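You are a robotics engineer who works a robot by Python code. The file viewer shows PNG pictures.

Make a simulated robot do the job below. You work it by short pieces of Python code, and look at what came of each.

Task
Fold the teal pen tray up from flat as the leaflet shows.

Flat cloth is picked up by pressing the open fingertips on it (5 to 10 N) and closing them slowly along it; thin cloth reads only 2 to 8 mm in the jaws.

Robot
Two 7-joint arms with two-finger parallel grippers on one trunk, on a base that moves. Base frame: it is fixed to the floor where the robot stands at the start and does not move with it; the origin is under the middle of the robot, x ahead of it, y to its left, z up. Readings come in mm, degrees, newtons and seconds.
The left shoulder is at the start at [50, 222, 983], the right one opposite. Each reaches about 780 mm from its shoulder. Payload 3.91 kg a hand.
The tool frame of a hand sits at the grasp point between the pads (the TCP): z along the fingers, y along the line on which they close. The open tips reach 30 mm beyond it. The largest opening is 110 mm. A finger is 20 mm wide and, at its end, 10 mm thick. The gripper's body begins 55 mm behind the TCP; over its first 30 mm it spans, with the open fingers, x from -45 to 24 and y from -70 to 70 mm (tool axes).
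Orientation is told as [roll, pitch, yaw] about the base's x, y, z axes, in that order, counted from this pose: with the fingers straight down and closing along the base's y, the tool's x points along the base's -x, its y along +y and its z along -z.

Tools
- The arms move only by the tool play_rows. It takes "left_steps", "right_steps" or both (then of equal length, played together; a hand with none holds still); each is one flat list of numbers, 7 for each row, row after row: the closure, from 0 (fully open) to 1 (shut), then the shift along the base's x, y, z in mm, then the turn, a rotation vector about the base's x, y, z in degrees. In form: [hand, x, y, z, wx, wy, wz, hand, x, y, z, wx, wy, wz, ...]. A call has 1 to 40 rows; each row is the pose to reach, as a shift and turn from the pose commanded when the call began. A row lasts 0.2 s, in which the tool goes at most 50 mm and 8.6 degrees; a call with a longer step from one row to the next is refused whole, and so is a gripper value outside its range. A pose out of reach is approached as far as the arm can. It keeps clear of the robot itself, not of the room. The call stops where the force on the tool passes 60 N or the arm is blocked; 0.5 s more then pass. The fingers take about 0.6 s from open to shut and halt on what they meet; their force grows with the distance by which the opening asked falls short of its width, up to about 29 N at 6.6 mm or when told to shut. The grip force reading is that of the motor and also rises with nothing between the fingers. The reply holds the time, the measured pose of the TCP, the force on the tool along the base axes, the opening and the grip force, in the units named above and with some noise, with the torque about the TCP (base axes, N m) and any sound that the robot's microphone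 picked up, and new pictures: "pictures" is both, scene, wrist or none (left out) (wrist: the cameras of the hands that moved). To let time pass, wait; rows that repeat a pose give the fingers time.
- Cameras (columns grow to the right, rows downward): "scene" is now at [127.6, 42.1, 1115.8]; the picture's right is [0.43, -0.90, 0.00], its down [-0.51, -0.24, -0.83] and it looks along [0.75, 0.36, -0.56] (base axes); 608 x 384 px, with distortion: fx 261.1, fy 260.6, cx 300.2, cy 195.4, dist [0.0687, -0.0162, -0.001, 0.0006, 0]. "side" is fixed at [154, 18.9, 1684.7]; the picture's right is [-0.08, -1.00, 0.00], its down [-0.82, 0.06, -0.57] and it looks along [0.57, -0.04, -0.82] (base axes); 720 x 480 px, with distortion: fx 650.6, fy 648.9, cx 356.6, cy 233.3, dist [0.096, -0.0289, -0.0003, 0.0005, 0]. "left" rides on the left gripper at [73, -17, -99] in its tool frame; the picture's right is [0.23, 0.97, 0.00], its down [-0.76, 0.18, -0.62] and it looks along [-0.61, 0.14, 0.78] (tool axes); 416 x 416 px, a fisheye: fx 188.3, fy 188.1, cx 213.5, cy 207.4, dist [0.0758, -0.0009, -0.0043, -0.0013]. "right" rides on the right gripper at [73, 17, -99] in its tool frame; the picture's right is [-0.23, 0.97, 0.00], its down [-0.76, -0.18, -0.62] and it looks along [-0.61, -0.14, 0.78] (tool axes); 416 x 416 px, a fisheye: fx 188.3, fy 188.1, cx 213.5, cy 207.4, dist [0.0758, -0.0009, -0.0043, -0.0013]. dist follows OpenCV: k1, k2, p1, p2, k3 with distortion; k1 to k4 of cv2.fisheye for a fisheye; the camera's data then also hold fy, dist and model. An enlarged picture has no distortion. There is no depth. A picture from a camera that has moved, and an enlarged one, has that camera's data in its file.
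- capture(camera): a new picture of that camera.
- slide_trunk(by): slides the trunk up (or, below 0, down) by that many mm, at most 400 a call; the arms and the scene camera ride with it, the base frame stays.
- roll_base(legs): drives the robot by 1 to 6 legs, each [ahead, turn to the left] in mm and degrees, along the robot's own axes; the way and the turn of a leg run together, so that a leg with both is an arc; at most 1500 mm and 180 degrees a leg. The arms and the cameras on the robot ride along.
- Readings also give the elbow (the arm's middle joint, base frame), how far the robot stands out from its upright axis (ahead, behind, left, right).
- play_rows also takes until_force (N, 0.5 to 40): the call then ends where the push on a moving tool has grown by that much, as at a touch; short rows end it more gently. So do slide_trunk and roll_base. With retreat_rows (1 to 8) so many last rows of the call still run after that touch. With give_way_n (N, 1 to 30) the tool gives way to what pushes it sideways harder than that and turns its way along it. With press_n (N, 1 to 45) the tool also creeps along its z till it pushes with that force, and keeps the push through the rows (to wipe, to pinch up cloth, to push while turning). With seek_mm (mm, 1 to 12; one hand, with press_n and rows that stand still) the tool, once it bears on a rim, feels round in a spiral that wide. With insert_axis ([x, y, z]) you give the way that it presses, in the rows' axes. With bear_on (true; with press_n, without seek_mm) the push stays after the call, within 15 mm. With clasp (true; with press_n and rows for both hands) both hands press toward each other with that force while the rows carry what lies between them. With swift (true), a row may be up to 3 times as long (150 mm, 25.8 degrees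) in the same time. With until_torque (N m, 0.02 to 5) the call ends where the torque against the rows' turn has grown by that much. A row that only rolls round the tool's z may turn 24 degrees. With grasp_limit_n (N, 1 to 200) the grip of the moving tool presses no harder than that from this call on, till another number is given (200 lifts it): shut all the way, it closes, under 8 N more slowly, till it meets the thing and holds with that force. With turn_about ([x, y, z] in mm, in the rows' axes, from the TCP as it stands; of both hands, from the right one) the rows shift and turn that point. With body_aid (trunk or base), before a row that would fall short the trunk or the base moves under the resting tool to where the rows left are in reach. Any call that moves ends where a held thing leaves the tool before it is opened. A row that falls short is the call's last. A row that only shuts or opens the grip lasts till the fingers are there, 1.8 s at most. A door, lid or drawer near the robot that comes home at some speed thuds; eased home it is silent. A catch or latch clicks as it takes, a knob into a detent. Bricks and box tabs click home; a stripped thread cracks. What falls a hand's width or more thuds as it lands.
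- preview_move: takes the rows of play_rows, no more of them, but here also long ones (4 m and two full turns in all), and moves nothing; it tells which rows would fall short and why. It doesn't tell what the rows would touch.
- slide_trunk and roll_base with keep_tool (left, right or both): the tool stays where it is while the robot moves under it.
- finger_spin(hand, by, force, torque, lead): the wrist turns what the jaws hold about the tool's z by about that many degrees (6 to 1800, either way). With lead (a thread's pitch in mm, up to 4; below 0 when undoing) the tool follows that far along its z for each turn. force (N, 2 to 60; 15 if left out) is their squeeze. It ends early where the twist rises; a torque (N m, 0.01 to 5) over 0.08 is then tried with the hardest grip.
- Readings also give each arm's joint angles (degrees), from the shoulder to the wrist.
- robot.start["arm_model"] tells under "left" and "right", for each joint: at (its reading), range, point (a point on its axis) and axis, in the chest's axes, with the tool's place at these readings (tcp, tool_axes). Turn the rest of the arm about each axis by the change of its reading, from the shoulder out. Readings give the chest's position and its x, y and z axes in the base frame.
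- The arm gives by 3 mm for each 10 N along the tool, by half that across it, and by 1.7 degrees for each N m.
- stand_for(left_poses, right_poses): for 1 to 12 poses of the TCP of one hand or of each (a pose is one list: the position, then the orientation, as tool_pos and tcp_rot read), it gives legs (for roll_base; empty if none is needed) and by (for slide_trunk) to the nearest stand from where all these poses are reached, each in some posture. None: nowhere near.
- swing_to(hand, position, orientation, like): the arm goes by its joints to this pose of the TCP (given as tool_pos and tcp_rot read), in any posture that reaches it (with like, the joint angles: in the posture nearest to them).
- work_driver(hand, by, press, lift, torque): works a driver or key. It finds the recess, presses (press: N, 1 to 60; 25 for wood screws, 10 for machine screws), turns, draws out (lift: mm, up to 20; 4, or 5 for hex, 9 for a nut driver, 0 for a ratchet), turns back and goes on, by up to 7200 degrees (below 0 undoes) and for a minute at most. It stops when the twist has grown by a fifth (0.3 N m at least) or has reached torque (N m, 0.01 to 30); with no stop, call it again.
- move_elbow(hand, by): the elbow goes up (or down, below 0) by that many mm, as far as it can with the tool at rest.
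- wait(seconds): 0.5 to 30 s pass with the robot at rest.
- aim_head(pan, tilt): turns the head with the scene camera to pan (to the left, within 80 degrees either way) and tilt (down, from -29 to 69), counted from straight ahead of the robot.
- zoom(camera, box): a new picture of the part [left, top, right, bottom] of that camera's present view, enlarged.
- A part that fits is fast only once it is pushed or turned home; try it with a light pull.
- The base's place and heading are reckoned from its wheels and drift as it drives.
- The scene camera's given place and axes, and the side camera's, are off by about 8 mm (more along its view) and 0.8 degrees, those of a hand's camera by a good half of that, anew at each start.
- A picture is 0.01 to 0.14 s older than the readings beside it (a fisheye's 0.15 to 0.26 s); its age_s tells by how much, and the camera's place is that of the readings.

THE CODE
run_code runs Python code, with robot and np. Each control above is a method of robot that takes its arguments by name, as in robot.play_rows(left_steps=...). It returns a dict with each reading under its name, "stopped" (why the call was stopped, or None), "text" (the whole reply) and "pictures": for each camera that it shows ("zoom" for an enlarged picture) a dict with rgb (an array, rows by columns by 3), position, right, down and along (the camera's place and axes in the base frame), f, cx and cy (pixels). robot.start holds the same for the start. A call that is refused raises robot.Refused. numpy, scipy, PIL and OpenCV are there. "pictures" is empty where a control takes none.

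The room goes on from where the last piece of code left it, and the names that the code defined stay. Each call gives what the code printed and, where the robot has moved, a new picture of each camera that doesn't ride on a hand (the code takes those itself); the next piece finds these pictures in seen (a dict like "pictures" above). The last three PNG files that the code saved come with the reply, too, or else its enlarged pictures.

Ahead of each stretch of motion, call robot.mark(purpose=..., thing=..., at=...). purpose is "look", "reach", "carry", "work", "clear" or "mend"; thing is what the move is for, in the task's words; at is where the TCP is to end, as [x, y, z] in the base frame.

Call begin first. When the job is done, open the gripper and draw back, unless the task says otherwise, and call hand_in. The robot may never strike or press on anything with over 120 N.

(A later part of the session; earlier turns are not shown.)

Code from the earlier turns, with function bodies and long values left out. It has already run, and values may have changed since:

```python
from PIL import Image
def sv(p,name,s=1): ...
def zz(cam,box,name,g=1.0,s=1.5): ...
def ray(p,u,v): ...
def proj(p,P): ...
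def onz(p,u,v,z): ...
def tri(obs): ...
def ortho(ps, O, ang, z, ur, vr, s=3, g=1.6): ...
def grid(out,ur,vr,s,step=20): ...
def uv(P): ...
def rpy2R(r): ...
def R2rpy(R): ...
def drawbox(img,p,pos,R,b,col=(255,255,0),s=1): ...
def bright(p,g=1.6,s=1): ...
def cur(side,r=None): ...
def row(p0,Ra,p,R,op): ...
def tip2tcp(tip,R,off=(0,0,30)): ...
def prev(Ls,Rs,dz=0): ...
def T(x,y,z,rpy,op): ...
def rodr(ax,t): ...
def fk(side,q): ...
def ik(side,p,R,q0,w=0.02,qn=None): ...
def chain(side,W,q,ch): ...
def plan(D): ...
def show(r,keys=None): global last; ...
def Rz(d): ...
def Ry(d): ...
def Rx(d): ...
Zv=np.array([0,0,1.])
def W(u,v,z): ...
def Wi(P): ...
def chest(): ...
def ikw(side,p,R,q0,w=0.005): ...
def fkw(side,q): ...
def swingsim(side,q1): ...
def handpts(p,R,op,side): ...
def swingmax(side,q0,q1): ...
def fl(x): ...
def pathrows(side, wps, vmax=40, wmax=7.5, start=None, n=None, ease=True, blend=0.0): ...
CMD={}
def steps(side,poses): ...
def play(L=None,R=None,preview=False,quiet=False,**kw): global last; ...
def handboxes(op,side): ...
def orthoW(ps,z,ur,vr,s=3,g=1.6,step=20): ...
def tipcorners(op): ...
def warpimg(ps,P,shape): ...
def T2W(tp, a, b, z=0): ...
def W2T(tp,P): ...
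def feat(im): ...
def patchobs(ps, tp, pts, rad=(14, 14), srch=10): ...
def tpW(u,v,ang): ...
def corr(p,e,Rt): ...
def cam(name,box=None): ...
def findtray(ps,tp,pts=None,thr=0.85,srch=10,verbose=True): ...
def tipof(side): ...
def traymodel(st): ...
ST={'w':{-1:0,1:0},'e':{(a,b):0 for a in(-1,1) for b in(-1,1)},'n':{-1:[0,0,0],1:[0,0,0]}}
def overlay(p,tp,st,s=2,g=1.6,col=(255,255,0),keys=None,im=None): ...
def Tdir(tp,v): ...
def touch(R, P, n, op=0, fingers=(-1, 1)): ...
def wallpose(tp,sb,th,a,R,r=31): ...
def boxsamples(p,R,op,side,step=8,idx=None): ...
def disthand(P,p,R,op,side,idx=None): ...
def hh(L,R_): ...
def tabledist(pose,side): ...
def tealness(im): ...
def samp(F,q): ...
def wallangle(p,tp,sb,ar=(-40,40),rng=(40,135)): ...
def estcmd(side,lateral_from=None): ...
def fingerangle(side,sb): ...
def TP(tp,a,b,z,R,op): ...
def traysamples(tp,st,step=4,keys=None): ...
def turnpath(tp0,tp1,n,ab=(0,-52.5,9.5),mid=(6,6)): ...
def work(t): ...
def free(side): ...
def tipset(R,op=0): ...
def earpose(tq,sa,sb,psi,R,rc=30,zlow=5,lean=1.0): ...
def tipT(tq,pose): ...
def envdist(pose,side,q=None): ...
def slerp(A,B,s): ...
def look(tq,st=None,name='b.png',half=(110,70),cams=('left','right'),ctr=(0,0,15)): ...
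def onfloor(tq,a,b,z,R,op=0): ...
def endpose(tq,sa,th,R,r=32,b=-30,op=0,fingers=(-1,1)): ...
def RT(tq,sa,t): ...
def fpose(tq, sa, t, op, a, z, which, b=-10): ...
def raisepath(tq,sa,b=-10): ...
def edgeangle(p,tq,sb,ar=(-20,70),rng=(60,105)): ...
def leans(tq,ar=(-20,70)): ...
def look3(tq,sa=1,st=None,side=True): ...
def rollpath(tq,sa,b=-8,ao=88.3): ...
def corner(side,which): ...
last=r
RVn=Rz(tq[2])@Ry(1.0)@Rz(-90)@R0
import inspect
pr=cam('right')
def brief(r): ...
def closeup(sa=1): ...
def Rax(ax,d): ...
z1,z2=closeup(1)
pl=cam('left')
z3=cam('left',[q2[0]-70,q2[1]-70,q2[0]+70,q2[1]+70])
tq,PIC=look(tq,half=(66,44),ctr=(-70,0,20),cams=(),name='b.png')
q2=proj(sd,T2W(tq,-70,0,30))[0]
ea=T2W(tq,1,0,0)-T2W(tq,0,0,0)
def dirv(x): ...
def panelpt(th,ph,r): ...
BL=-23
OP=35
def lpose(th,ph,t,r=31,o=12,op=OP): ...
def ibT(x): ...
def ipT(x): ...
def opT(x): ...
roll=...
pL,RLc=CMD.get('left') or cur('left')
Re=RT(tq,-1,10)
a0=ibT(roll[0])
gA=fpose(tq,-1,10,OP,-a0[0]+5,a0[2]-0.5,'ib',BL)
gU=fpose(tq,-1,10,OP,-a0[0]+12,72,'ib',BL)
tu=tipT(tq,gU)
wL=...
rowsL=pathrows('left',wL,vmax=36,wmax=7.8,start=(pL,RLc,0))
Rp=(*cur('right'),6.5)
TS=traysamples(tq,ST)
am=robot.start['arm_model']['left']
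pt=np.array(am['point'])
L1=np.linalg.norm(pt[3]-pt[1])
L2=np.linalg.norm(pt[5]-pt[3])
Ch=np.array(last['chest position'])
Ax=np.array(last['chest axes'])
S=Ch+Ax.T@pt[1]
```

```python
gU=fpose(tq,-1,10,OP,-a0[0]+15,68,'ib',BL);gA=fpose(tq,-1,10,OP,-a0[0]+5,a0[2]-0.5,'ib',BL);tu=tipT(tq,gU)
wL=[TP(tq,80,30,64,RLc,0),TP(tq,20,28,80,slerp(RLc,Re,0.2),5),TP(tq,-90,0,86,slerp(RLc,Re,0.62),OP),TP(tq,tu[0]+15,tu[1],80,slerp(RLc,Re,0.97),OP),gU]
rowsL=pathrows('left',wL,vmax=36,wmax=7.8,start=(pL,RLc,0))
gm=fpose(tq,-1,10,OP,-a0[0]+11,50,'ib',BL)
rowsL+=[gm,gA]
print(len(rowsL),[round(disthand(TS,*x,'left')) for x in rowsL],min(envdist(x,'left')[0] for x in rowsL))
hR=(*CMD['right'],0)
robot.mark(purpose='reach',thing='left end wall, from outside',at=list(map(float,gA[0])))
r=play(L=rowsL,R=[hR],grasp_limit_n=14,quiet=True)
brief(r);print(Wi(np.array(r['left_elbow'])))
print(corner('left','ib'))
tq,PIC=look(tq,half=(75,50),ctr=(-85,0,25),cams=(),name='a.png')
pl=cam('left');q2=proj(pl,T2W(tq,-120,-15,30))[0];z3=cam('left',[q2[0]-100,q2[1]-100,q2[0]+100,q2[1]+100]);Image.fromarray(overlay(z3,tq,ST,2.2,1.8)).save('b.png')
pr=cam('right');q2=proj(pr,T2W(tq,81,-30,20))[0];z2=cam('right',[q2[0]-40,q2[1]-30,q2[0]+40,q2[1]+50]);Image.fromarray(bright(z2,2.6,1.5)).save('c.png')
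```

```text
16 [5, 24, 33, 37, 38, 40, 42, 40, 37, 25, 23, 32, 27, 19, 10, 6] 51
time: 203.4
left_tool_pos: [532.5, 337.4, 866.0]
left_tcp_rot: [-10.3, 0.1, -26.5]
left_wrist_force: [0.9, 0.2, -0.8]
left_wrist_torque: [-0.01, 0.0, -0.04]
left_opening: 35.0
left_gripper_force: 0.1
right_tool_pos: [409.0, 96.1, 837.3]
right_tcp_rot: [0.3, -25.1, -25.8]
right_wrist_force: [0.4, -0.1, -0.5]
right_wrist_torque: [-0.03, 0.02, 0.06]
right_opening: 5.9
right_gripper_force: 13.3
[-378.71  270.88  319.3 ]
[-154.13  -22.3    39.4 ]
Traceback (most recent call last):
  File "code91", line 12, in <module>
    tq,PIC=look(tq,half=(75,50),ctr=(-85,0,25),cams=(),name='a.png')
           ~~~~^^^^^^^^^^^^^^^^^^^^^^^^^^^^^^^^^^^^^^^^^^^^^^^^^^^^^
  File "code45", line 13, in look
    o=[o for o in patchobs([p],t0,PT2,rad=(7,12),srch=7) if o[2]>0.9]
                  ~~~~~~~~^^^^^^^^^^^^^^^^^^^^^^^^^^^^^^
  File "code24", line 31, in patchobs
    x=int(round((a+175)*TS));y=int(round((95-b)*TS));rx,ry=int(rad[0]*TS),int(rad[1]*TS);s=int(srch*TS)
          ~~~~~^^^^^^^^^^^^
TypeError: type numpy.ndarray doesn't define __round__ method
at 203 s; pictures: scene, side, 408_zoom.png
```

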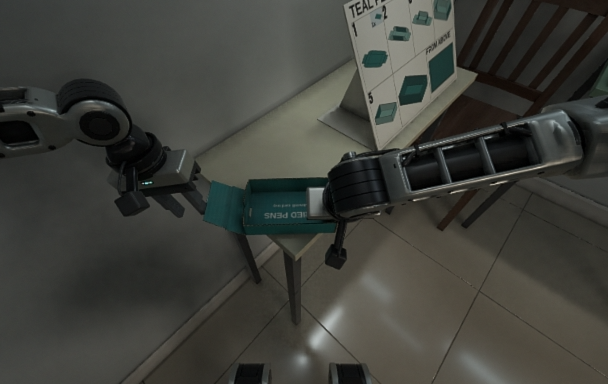

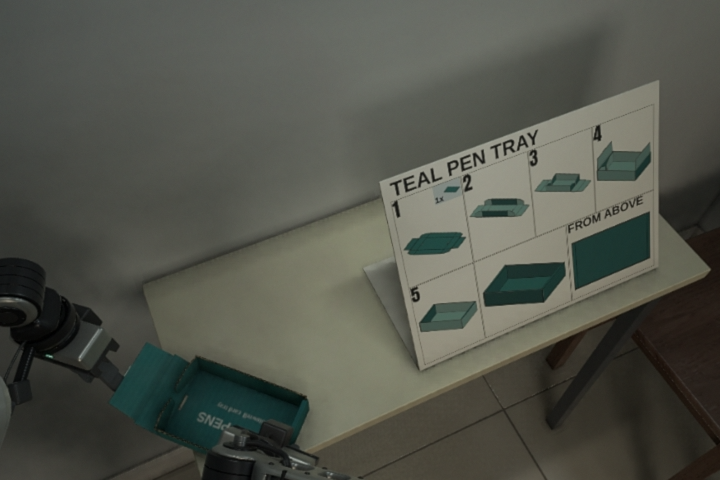

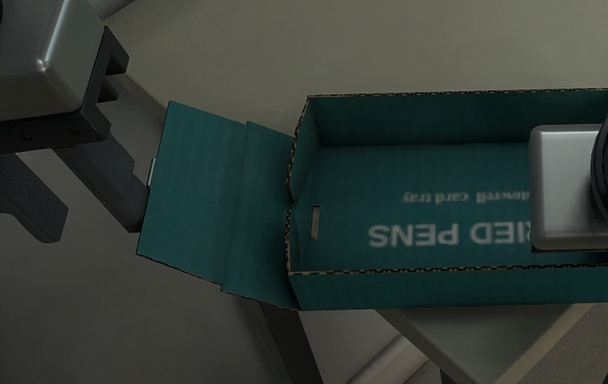

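```python
TSAMP=TS
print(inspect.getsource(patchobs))
import types
mine={'pt','ax','L1','L2','S','Ch','Ax','E','Q','u','D','l','rad','roll','res','am','a0','OP','BL','z','g','p','R','Re','TS','e1','e2','x','Rp','Lp','Rl','Rr','ea','eb','f','w1','w2','piv','Wr','sd','pl','pr','tl','tu'}
import dis
for n,fn in list(globals().items()):
    if isinstance(fn,types.FunctionType) and fn.__globals__ is globals():
        def gl(c):
            s={i.argval for i in dis.get_instructions(c) if i.opname=='LOAD_GLOBAL'}
            for k in c.co_consts:
                if isinstance(k,types.CodeType): s|=gl(k)
            return s
        s=gl(fn.__code__)&mine
        if s: print(n,s)
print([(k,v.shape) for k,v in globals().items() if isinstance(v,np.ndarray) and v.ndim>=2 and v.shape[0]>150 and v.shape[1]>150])
```

```text
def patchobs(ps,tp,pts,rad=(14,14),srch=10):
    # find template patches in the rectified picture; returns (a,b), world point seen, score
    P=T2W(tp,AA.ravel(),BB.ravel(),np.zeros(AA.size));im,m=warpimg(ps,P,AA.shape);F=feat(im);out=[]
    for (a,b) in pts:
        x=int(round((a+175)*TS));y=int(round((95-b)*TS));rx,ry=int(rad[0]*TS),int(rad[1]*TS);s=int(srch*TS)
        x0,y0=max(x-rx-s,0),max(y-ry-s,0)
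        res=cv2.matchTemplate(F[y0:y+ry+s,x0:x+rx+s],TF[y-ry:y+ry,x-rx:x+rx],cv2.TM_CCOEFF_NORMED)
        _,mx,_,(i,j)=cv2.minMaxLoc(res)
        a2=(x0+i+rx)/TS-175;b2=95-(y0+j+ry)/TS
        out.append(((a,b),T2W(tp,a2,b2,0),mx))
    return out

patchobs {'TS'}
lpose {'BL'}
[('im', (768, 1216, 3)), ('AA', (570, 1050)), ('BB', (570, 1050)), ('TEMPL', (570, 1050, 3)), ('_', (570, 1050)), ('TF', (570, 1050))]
at 203 s; pictures: none, as the robot has not moved
```

```python
TS=3
tq,PIC=look(tq,half=(75,50),ctr=(-85,0,25),cams=(),name='a.png')
pl=cam('left');q2=proj(pl,T2W(tq,-120,-15,30))[0];z3=cam('left',[q2[0]-100,q2[1]-100,q2[0]+100,q2[1]+100]);Image.fromarray(overlay(z3,tq,ST,2.2,1.8)).save('b.png')
pr=cam('right');q2=proj(pr,T2W(tq,81,-30,20))[0];z2=cam('right',[q2[0]-40,q2[1]-30,q2[0]+40,q2[1]+50]);Image.fromarray(bright(z2,2.6,1.5)).save('c.png')
print(corner('left','ib'))
```

```text
scene 11 [-0.3 -1.7]; tray [66.07 75.06] -45.3
[-153.97  -18.34   39.4 ]
at 203 s; pictures: a.png, b.png, c.png
```

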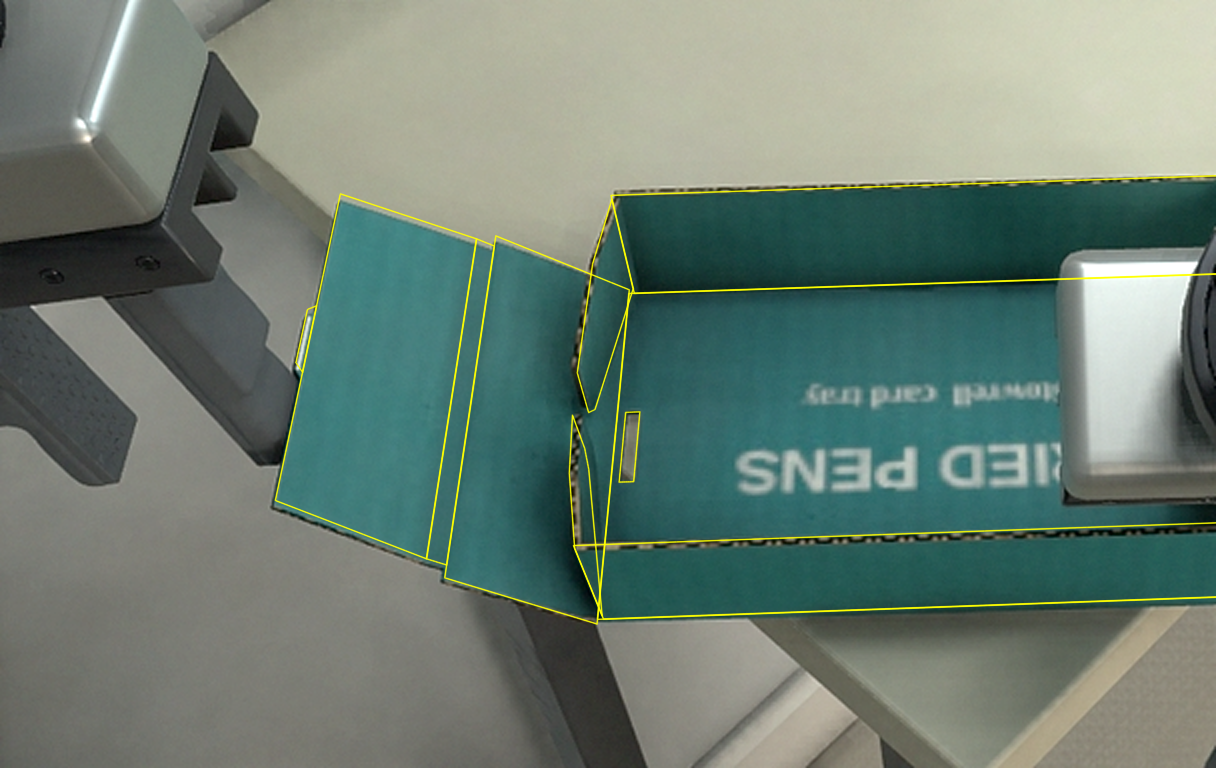

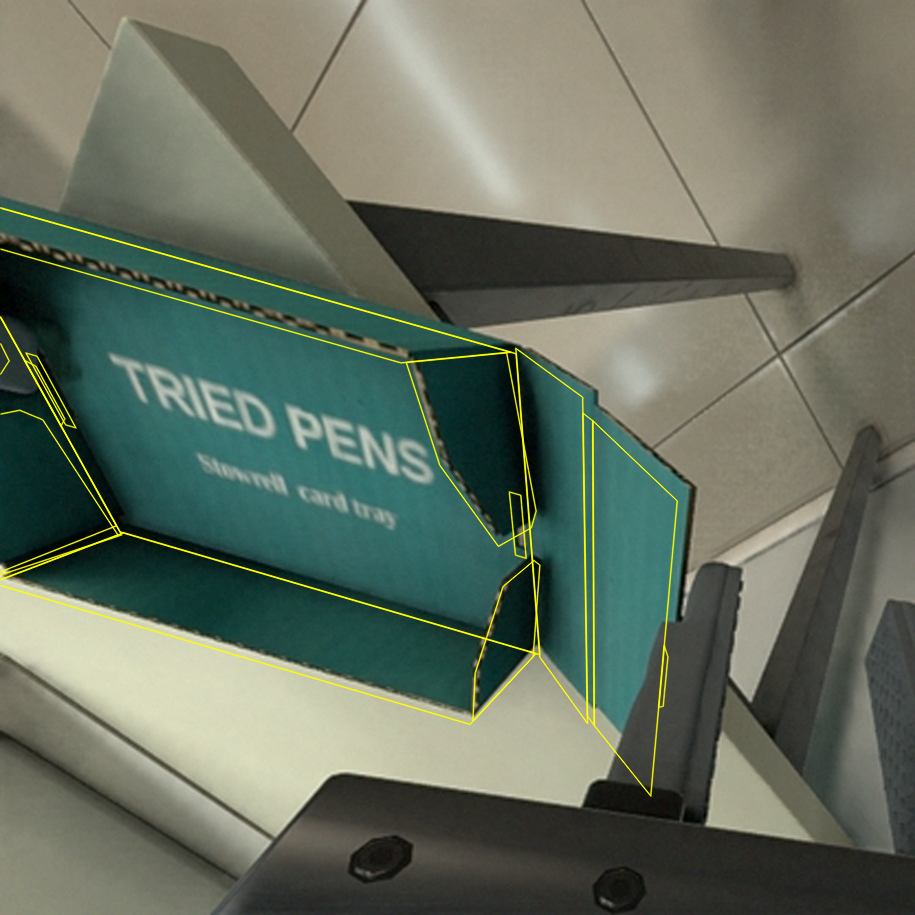

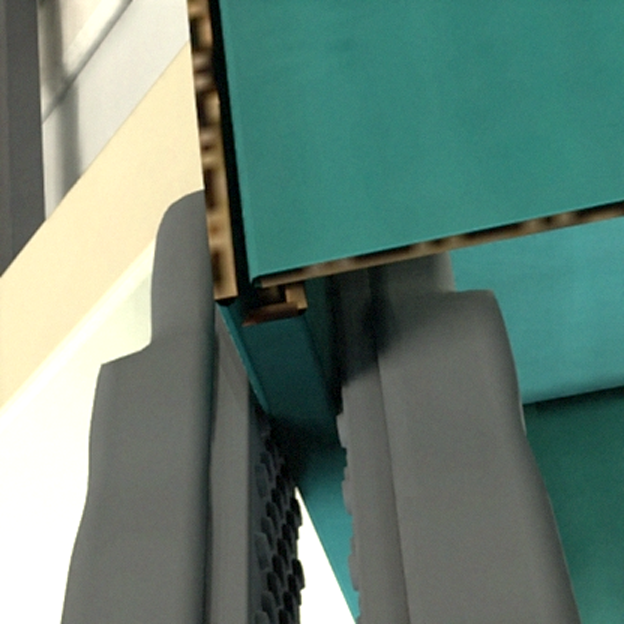

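```python
BL=-22
roll=[lpose(39,0,10,o=13),lpose(45,2,10,o=13),lpose(52,6,10,o=12.5),lpose(59,9,10,o=12),lpose(66,12,10,o=11.5),lpose(73,16,10),lpose(80,21,10),lpose(86,29,9),lpose(89,42,7),lpose(89,56,5),lpose(89,70,2.5),lpose(89,82,1),lpose(89,90,0)]
robot.mark(purpose='work',thing='left end wall up, inner wall over the ears',at=list(map(float,roll[-1][0])))
r=play(L=roll,quiet=True)
brief(r)
print(corner('left','ib'),corner('left','ip'),corner('left','op'))
ST['n'][-1]=[89,40,50];ST['e'][-1,-1]=ST['e'][-1,1]=89
def lookL(tq):
    tq,PIC=look(tq,half=(60,40),ctr=(-50,0,25),cams=(),name='c.png')
    sc_=cam('scene');q2=proj(sc_,T2W(tq,-75,-10,30))[0];z1=cam('scene',[q2[0]-42,q2[1]-28,q2[0]+42,q2[1]+28]);Image.fromarray(bright(z1,2.2,2)).save('a.png')
    pr=cam('left');q2=proj(pr,T2W(tq,-75,-25,30))[0];z2=cam('left',[q2[0]-70,q2[1]-70,q2[0]+70,q2[1]+70]);Image.fromarray(bright(z2,2.0,2.4)).save('b.png')
    return tq,z1,z2
tq,z1,z2=lookL(tq)
```

```text
time: 206.3
left_tool_pos: [479.7, 238.9, 880.2]
left_tcp_rot: [-0.1, -0.2, -25.5]
left_wrist_force: [-1.0, 0.4, 0.9]
left_wrist_torque: [0.04, 0.03, -0.03]
left_opening: 35.0
left_gripper_force: 0.0
right_tool_pos: [409.0, 96.2, 837.2]
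right_tcp_rot: [0.2, -25.2, -25.8]
right_wrist_force: [-0.2, -0.6, 0.2]
right_wrist_torque: [-0.07, -0.02, 0.01]
right_opening: 5.9
right_gripper_force: 13.4
[-47.19 -22.66  48.25] [-57.19 -22.68  48.23] [-92.19 -22.75  48.17]
scene 10 [-0.  -0.3]; tray [65.91 74.82] -45.1
at 206 s; pictures: scene, side, c.png, a.png, b.png
```

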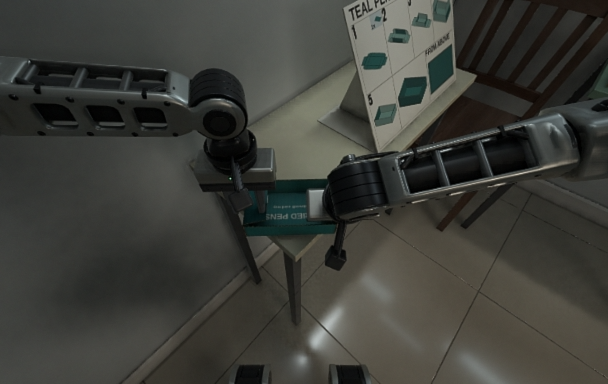

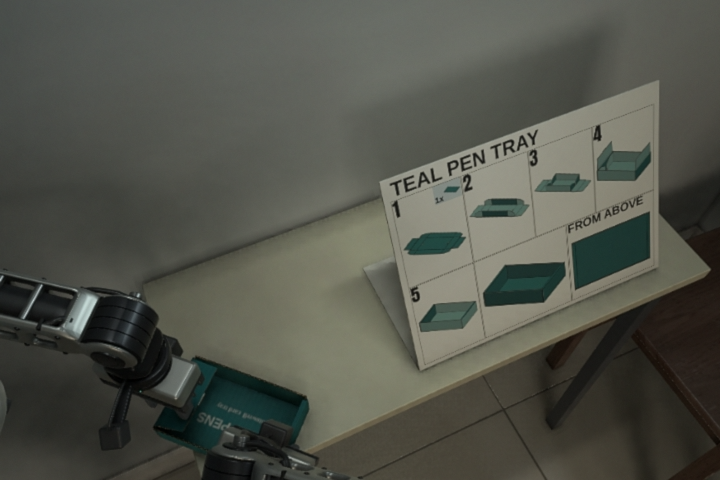

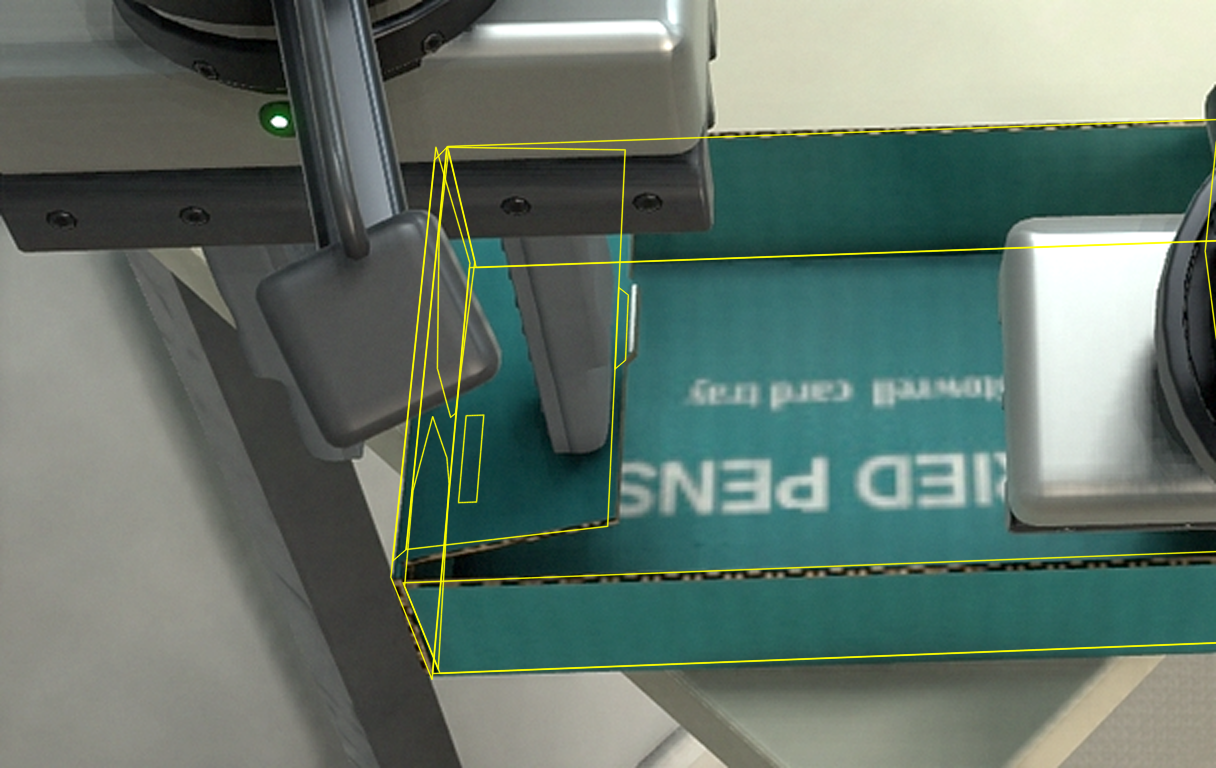

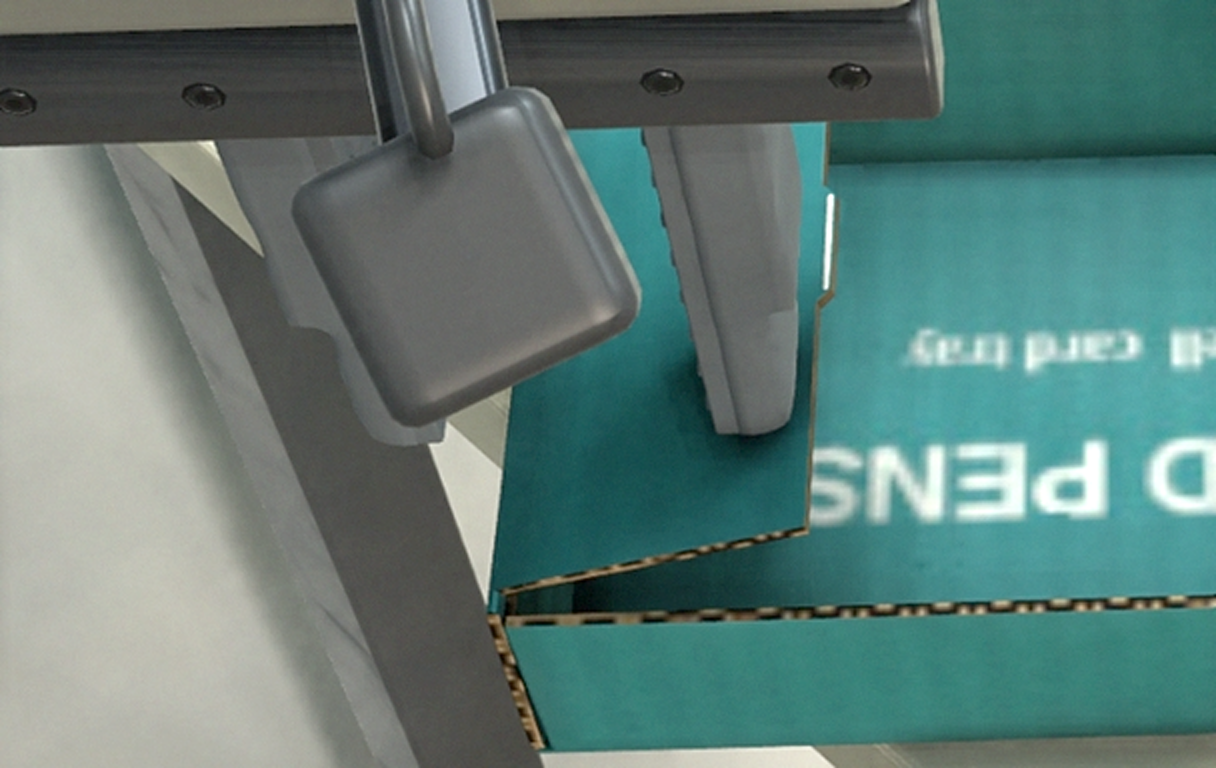

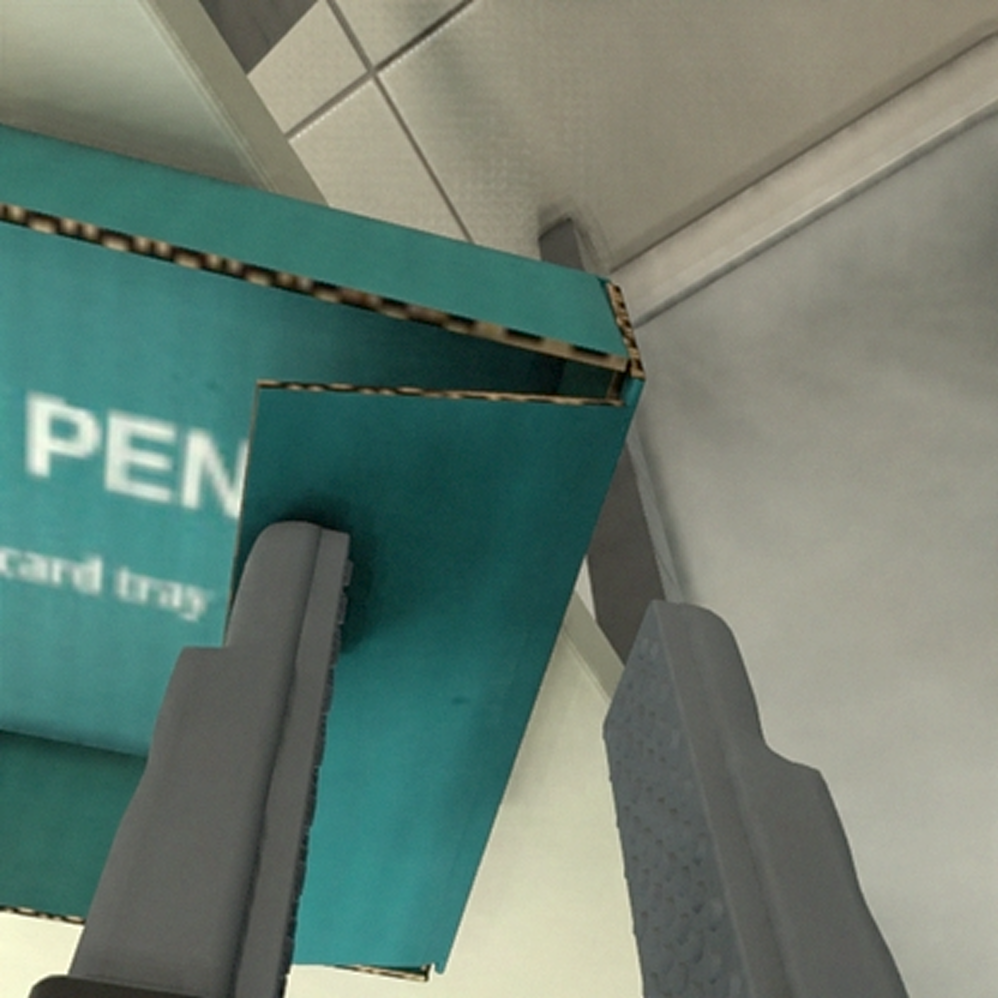

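```python
def lp(a,z,op,rho=0,b=BL):
    R_=Rax(ea,rho)@RT(tq,-1,0)
    return (T2W(tq,-a,b,z+10*np.sin(np.radians(rho))*0.7)-R_@[0,-op/2,30],R_,op)
ea=T2W(tq,1,0,0)-T2W(tq,0,0,0);eb=T2W(tq,0,1,0)-T2W(tq,0,0,0)
wp=[(57.6,42,35),(58.3,36.5,35),(59.8,32,31.8),(61.8,28.3,28.6),(64.2,25,25.4),(66.8,22,22.2),(69.8,19.3,19),(72.8,16.8,15.8)]
rows=[lp(*w) for w in wp]
# the jaws lead the arm by about a row: give the opening half a row late
ops=[x[2] for x in rows];rows=[(x[0],x[1],(ops[i]+ops[max(i-1,0)])/2 if i>2 else 35) for i,x in enumerate(rows)]
rows.append(lp(74.5,15,13.6))
print([(np.round(opT(x)[0],1),round(x[2],1)) for x in rows])
robot.mark(purpose='work',thing='left inner wall: roll it down over the ears',at=list(map(float,rows[-1][0])))
r=play(L=rows,quiet=True)
brief(r)
print(corner('left','ip'),corner('left','op'))
ST['n'][-1]=[88,50,115]
tq,z1,z2=lookL(tq)
```

```text
[(np.float64(-92.6), 35), (np.float64(-93.3), 35), (np.float64(-93.2), 35), (np.float64(-91.2), 30.2), (np.float64(-90.4), 27.0), (np.float64(-89.8), 23.8), (np.float64(-89.6), 20.6), (np.float64(-89.4), 17.4), (np.float64(-88.1), 13.6)]
time: 208.5
left_tool_pos: [482.6, 243.6, 846.4]
left_tcp_rot: [-0.3, 0.1, -25.6]
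left_wrist_force: [-1.0, -1.2, 0.9]
left_wrist_torque: [-0.07, 0.04, 0.01]
left_opening: 14.5
left_gripper_force: 2.9
right_tool_pos: [409.0, 96.4, 837.3]
right_tcp_rot: [0.3, -25.1, -25.8]
right_wrist_force: [0.8, 0.1, 0.0]
right_wrist_torque: [0.0, 0.01, 0.05]
right_opening: 5.9
right_gripper_force: 13.4
[-72.95 -21.76  14.44] [-87.45 -21.71  14.36]
scene 10 [-0.3 -0.3]; tray [65.38 74.99] -45.2
at 209 s; pictures: scene, side, c.png, a.png, b.png
```

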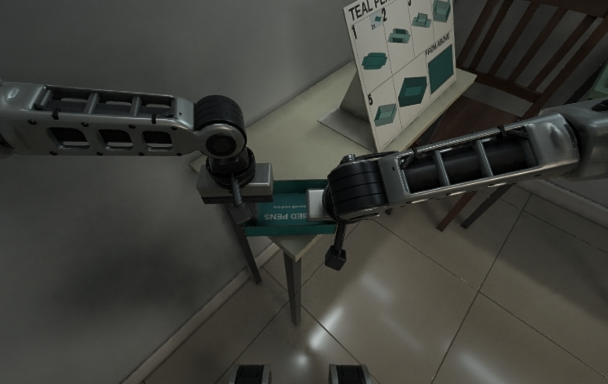

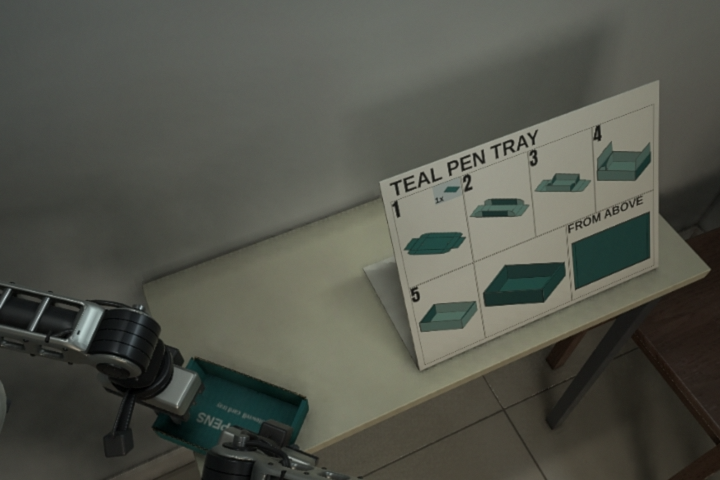

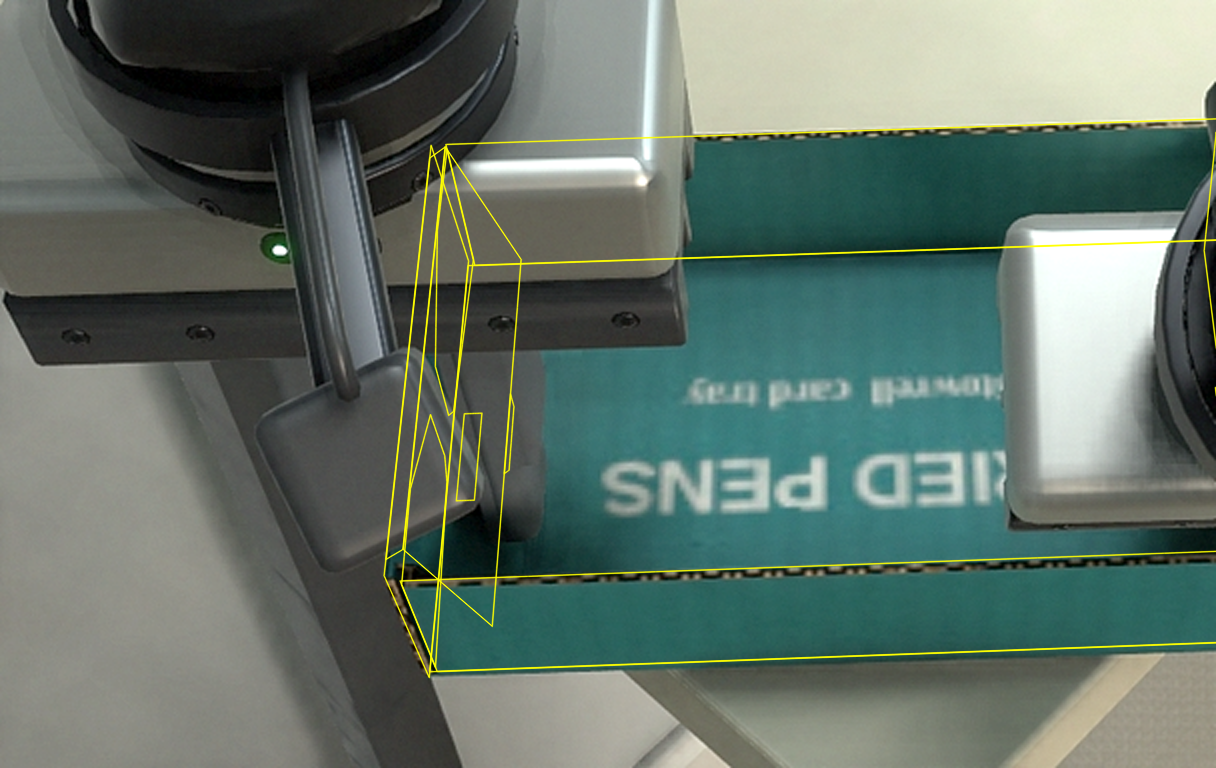

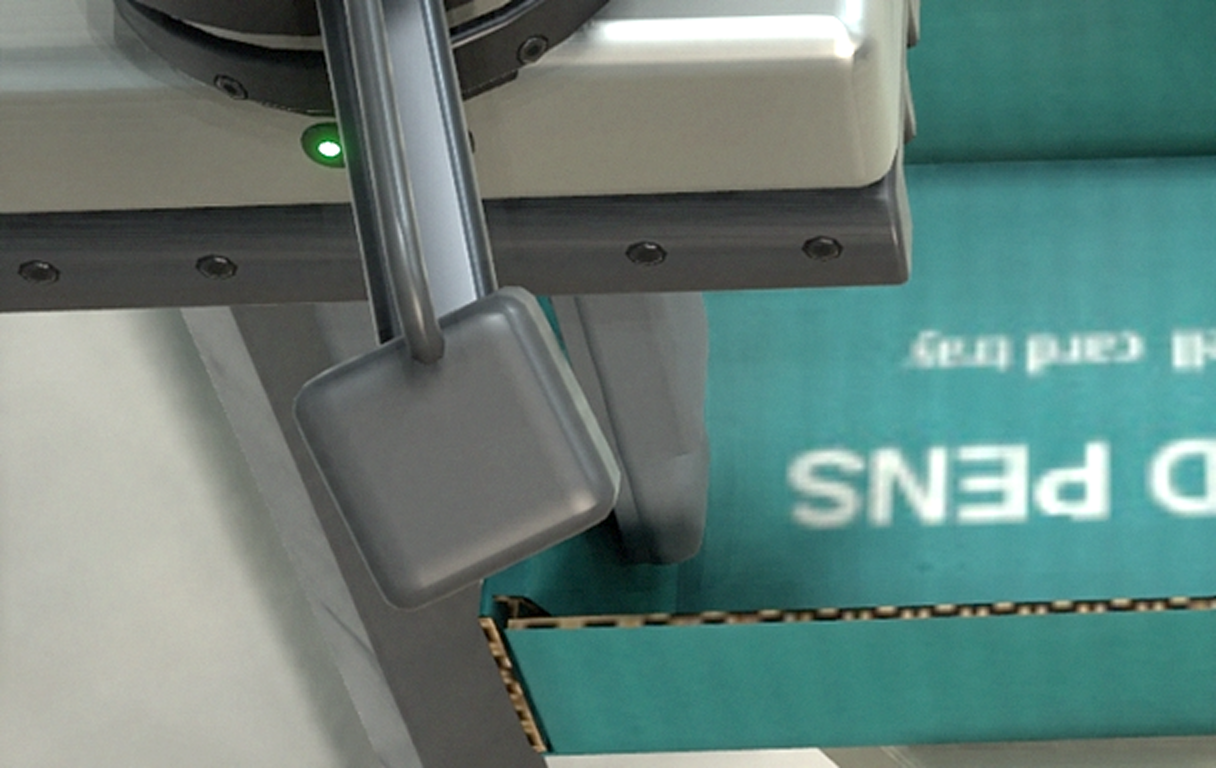

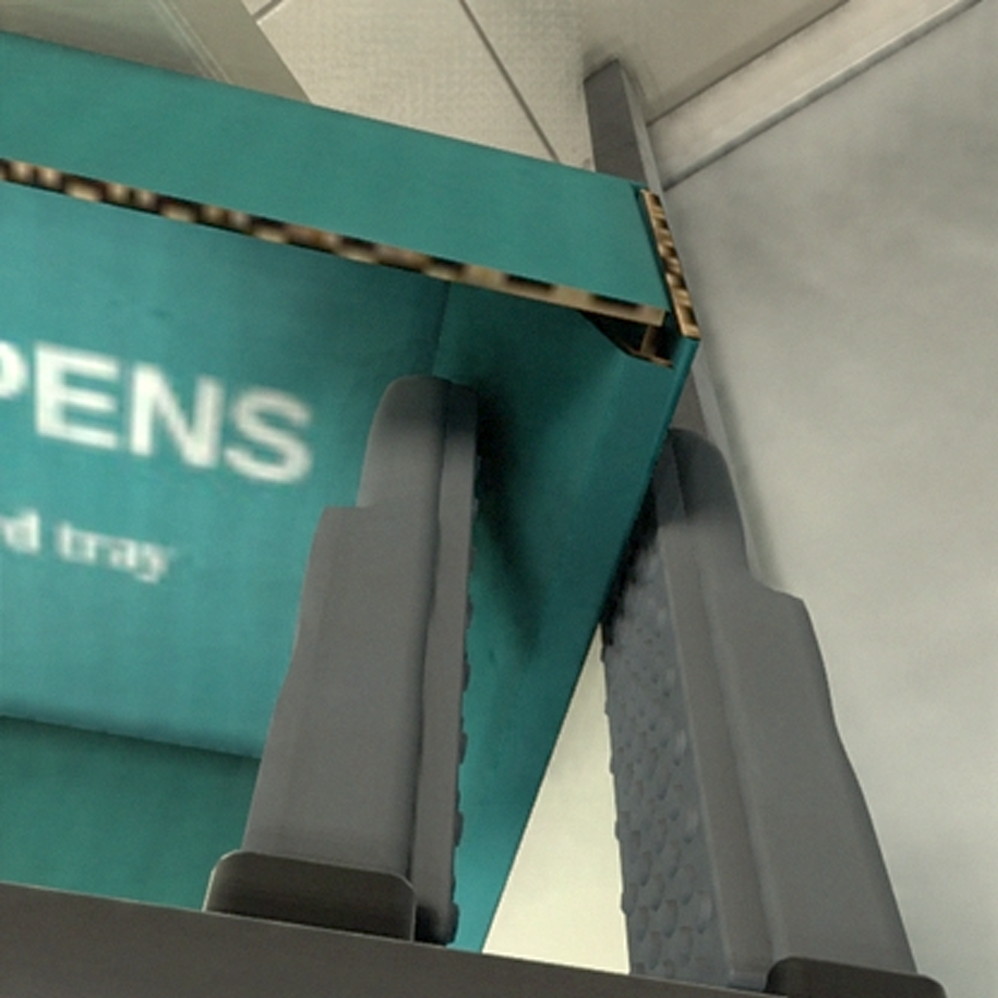

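```python
RLn=Rax(ea,25)@RT(tq,-1,0)
gP=onfloor(tq,-83.5,-12,5,RLn,0)
rows=[lp(76.2,13,10.4,4,-21),lp(77,10.5,10.4,11,-18),lp(77.3,8,10.4,18,-15),lp(77.6,6.3,10.4,23.5,-12.5),gP,gP]
print([np.round(tipT(tq,x),1).tolist() for x in rows],envdist(gP,'left'))
robot.mark(purpose='work',thing='left inner wall: press it out against the ears',at=list(map(float,gP[0])))
r=play(L=rows,grasp_limit_n=6,quiet=True)
brief(r)
print(tipT(tq,cur('left')))
ST['n'][-1]=[90,45,135]
z1,z2=closeup(-1)
pr=cam('left');q2=proj(pr,T2W(tq,-81,-35,25))[0];z2=cam('left',[q2[0]-50,q2[1]-50,q2[0]+50,q2[1]+50]);Image.fromarray(bright(z2,2.4,2.4)).save('b.png')
sd=cam('side');q2=proj(sd,T2W(tq,0,0,30))[0];z=cam('side',[q2[0]-90,360,q2[0]+90,480]);Image.fromarray(bright(z,2,2)).save('a.png')
# plan for the right hand
RR0=Rz(90)@RT(tq,1,0)
Lp=(*cur('left'),5.5)
for psi in (0,45,90):
  for phi in (0,-15,-30):
    Rq=Rax(Rz(phi)@ea,-25)@Rz(psi)@RT(tq,1,0);g=onfloor(tq,-82,28,42,Rq,0)
    Wr=g[0]-Rq@[0,0,190];Sr=np.array(r['chest position'])+np.array(r['chest axes']).T@[50,-222.2,0]
    print(psi,phi,round(hh(Lp,g)),envdist(g,'right'),round(np.linalg.norm(Wr-Sr)))
```

```text
[[-81.4, -21.0, 13.5], [-82.2, -18.0, 11.8], [-82.5, -15.0, 10.2], [-82.8, -12.5, 9.1], [-83.5, -12.0, 9.2], [-83.5, -12.0, 9.2]] (189, 298, 7)
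time: 210.2
left_tool_pos: [477.4, 246.1, 843.0]
left_tcp_rot: [-1.1, -24.9, -25.5]
left_wrist_force: [-5.9, -1.8, 7.7]
left_wrist_torque: [-0.19, 0.19, -0.06]
left_opening: 15.1
left_gripper_force: 5.3
right_tool_pos: [408.7, 96.8, 836.3]
right_tcp_rot: [0.3, -25.2, -25.9]
right_wrist_force: [2.1, 2.5, 0.7]
right_wrist_torque: [-0.06, -0.06, -0.05]
right_opening: 5.9
right_gripper_force: 13.3
[-79.27 -14.75  13.79]
0 0 36 (52, 158, 44) 594
0 -15 36 (74, 142, 44) 579
0 -30 34 (100, 132, 44) 560
45 0 34 (68, 175, 44) 594
45 -15 34 (90, 158, 44) 579
45 -30 32 (117, 148, 44) 560
90 0 36 (52, 158, 44) 594
90 -15 34 (74, 142, 44) 579
90 -30 29 (100, 132, 44) 560
at 210 s; pictures: scene, side, b.png, a.png
```

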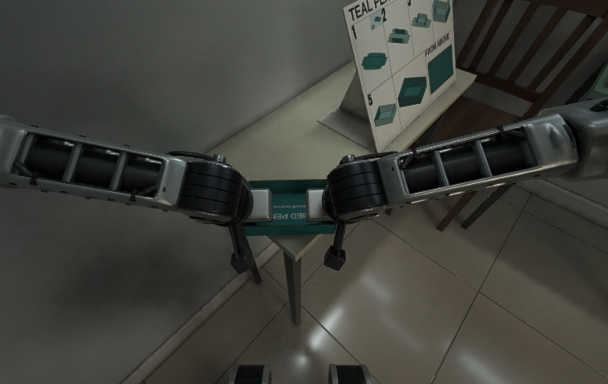

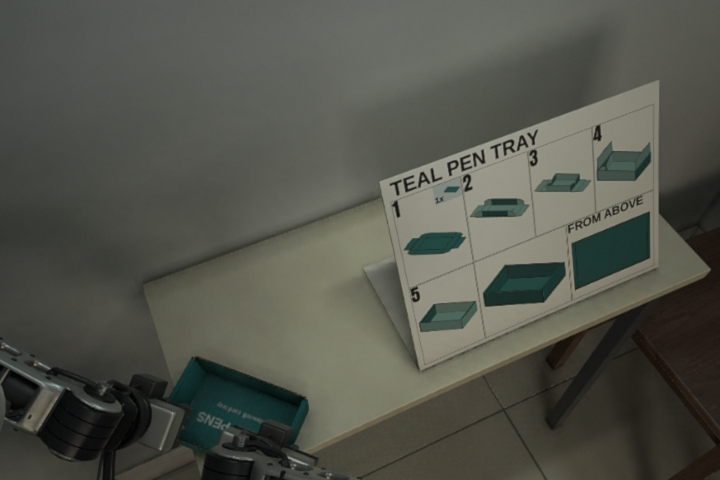

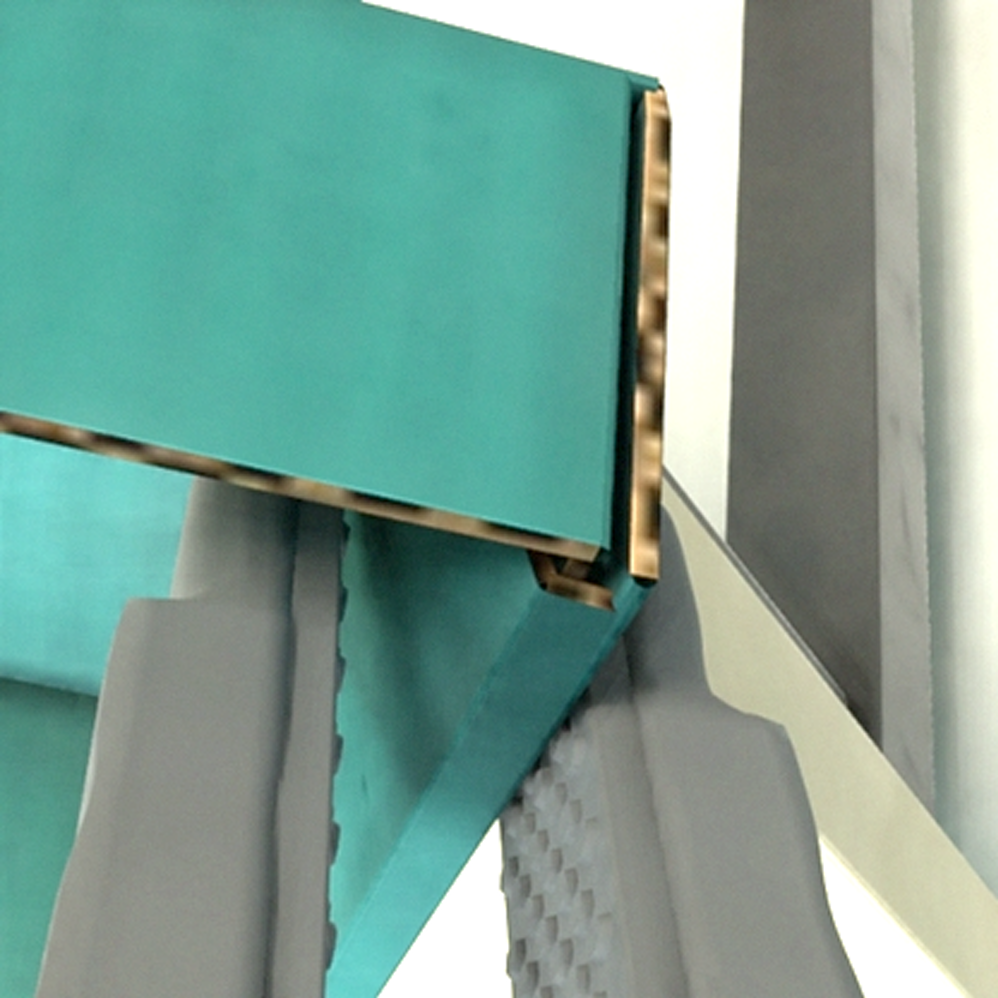

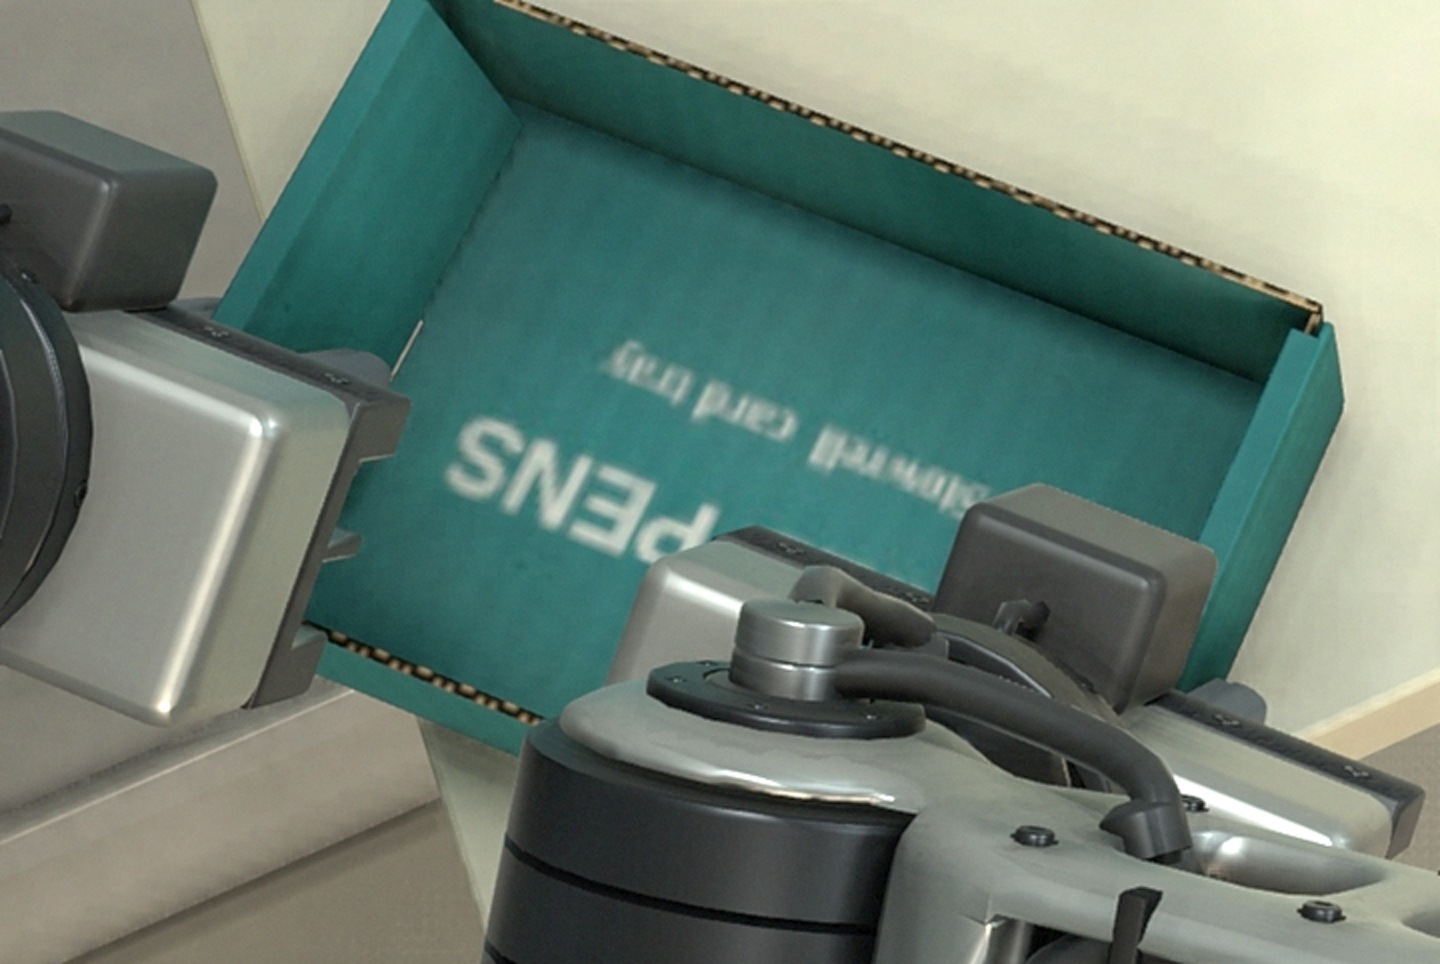

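```python
g1=TP(tq,-82,-14,15,RLn,0);g2=TP(tq,-83.4,-14,15.5,RLn,0)
robot.mark(purpose='work',thing='left inner wall: press it out against the ears',at=list(map(float,g2[0])))
r=play(L=[g1,g2,g2],grasp_limit_n=13,quiet=True)
brief(r)
print(tipT(tq,cur('left')))
def viewL():
    pr=cam('left');q2=proj(pr,T2W(tq,-81,-35,25))[0];z2=cam('left',[q2[0]-50,q2[1]-50,q2[0]+50,q2[1]+50]);Image.fromarray(bright(z2,2.4,2.0)).save('b.png')
    sd=cam('side');q2=proj(sd,T2W(tq,0,0,30))[0];z=cam('side',[q2[0]-100,345,q2[0]+80,465]);Image.fromarray(bright(z,2,2)).save('a.png')
viewL()
```

```text
time: 211.3
left_tool_pos: [479.4, 249.0, 845.0]
left_tcp_rot: [-0.1, -24.9, -25.6]
left_wrist_force: [-1.0, -1.3, -0.7]
left_wrist_torque: [-0.17, 0.06, -0.13]
left_opening: 7.1
left_gripper_force: 4.8
right_tool_pos: [409.2, 96.6, 836.9]
right_tcp_rot: [0.2, -25.1, -25.9]
right_wrist_force: [1.6, 1.6, 0.6]
right_wrist_torque: [0.13, -0.02, 0.05]
right_opening: 5.9
right_gripper_force: 13.7
[-83.25 -14.19  15.79]
at 211 s; pictures: scene, side, b.png, a.png
```

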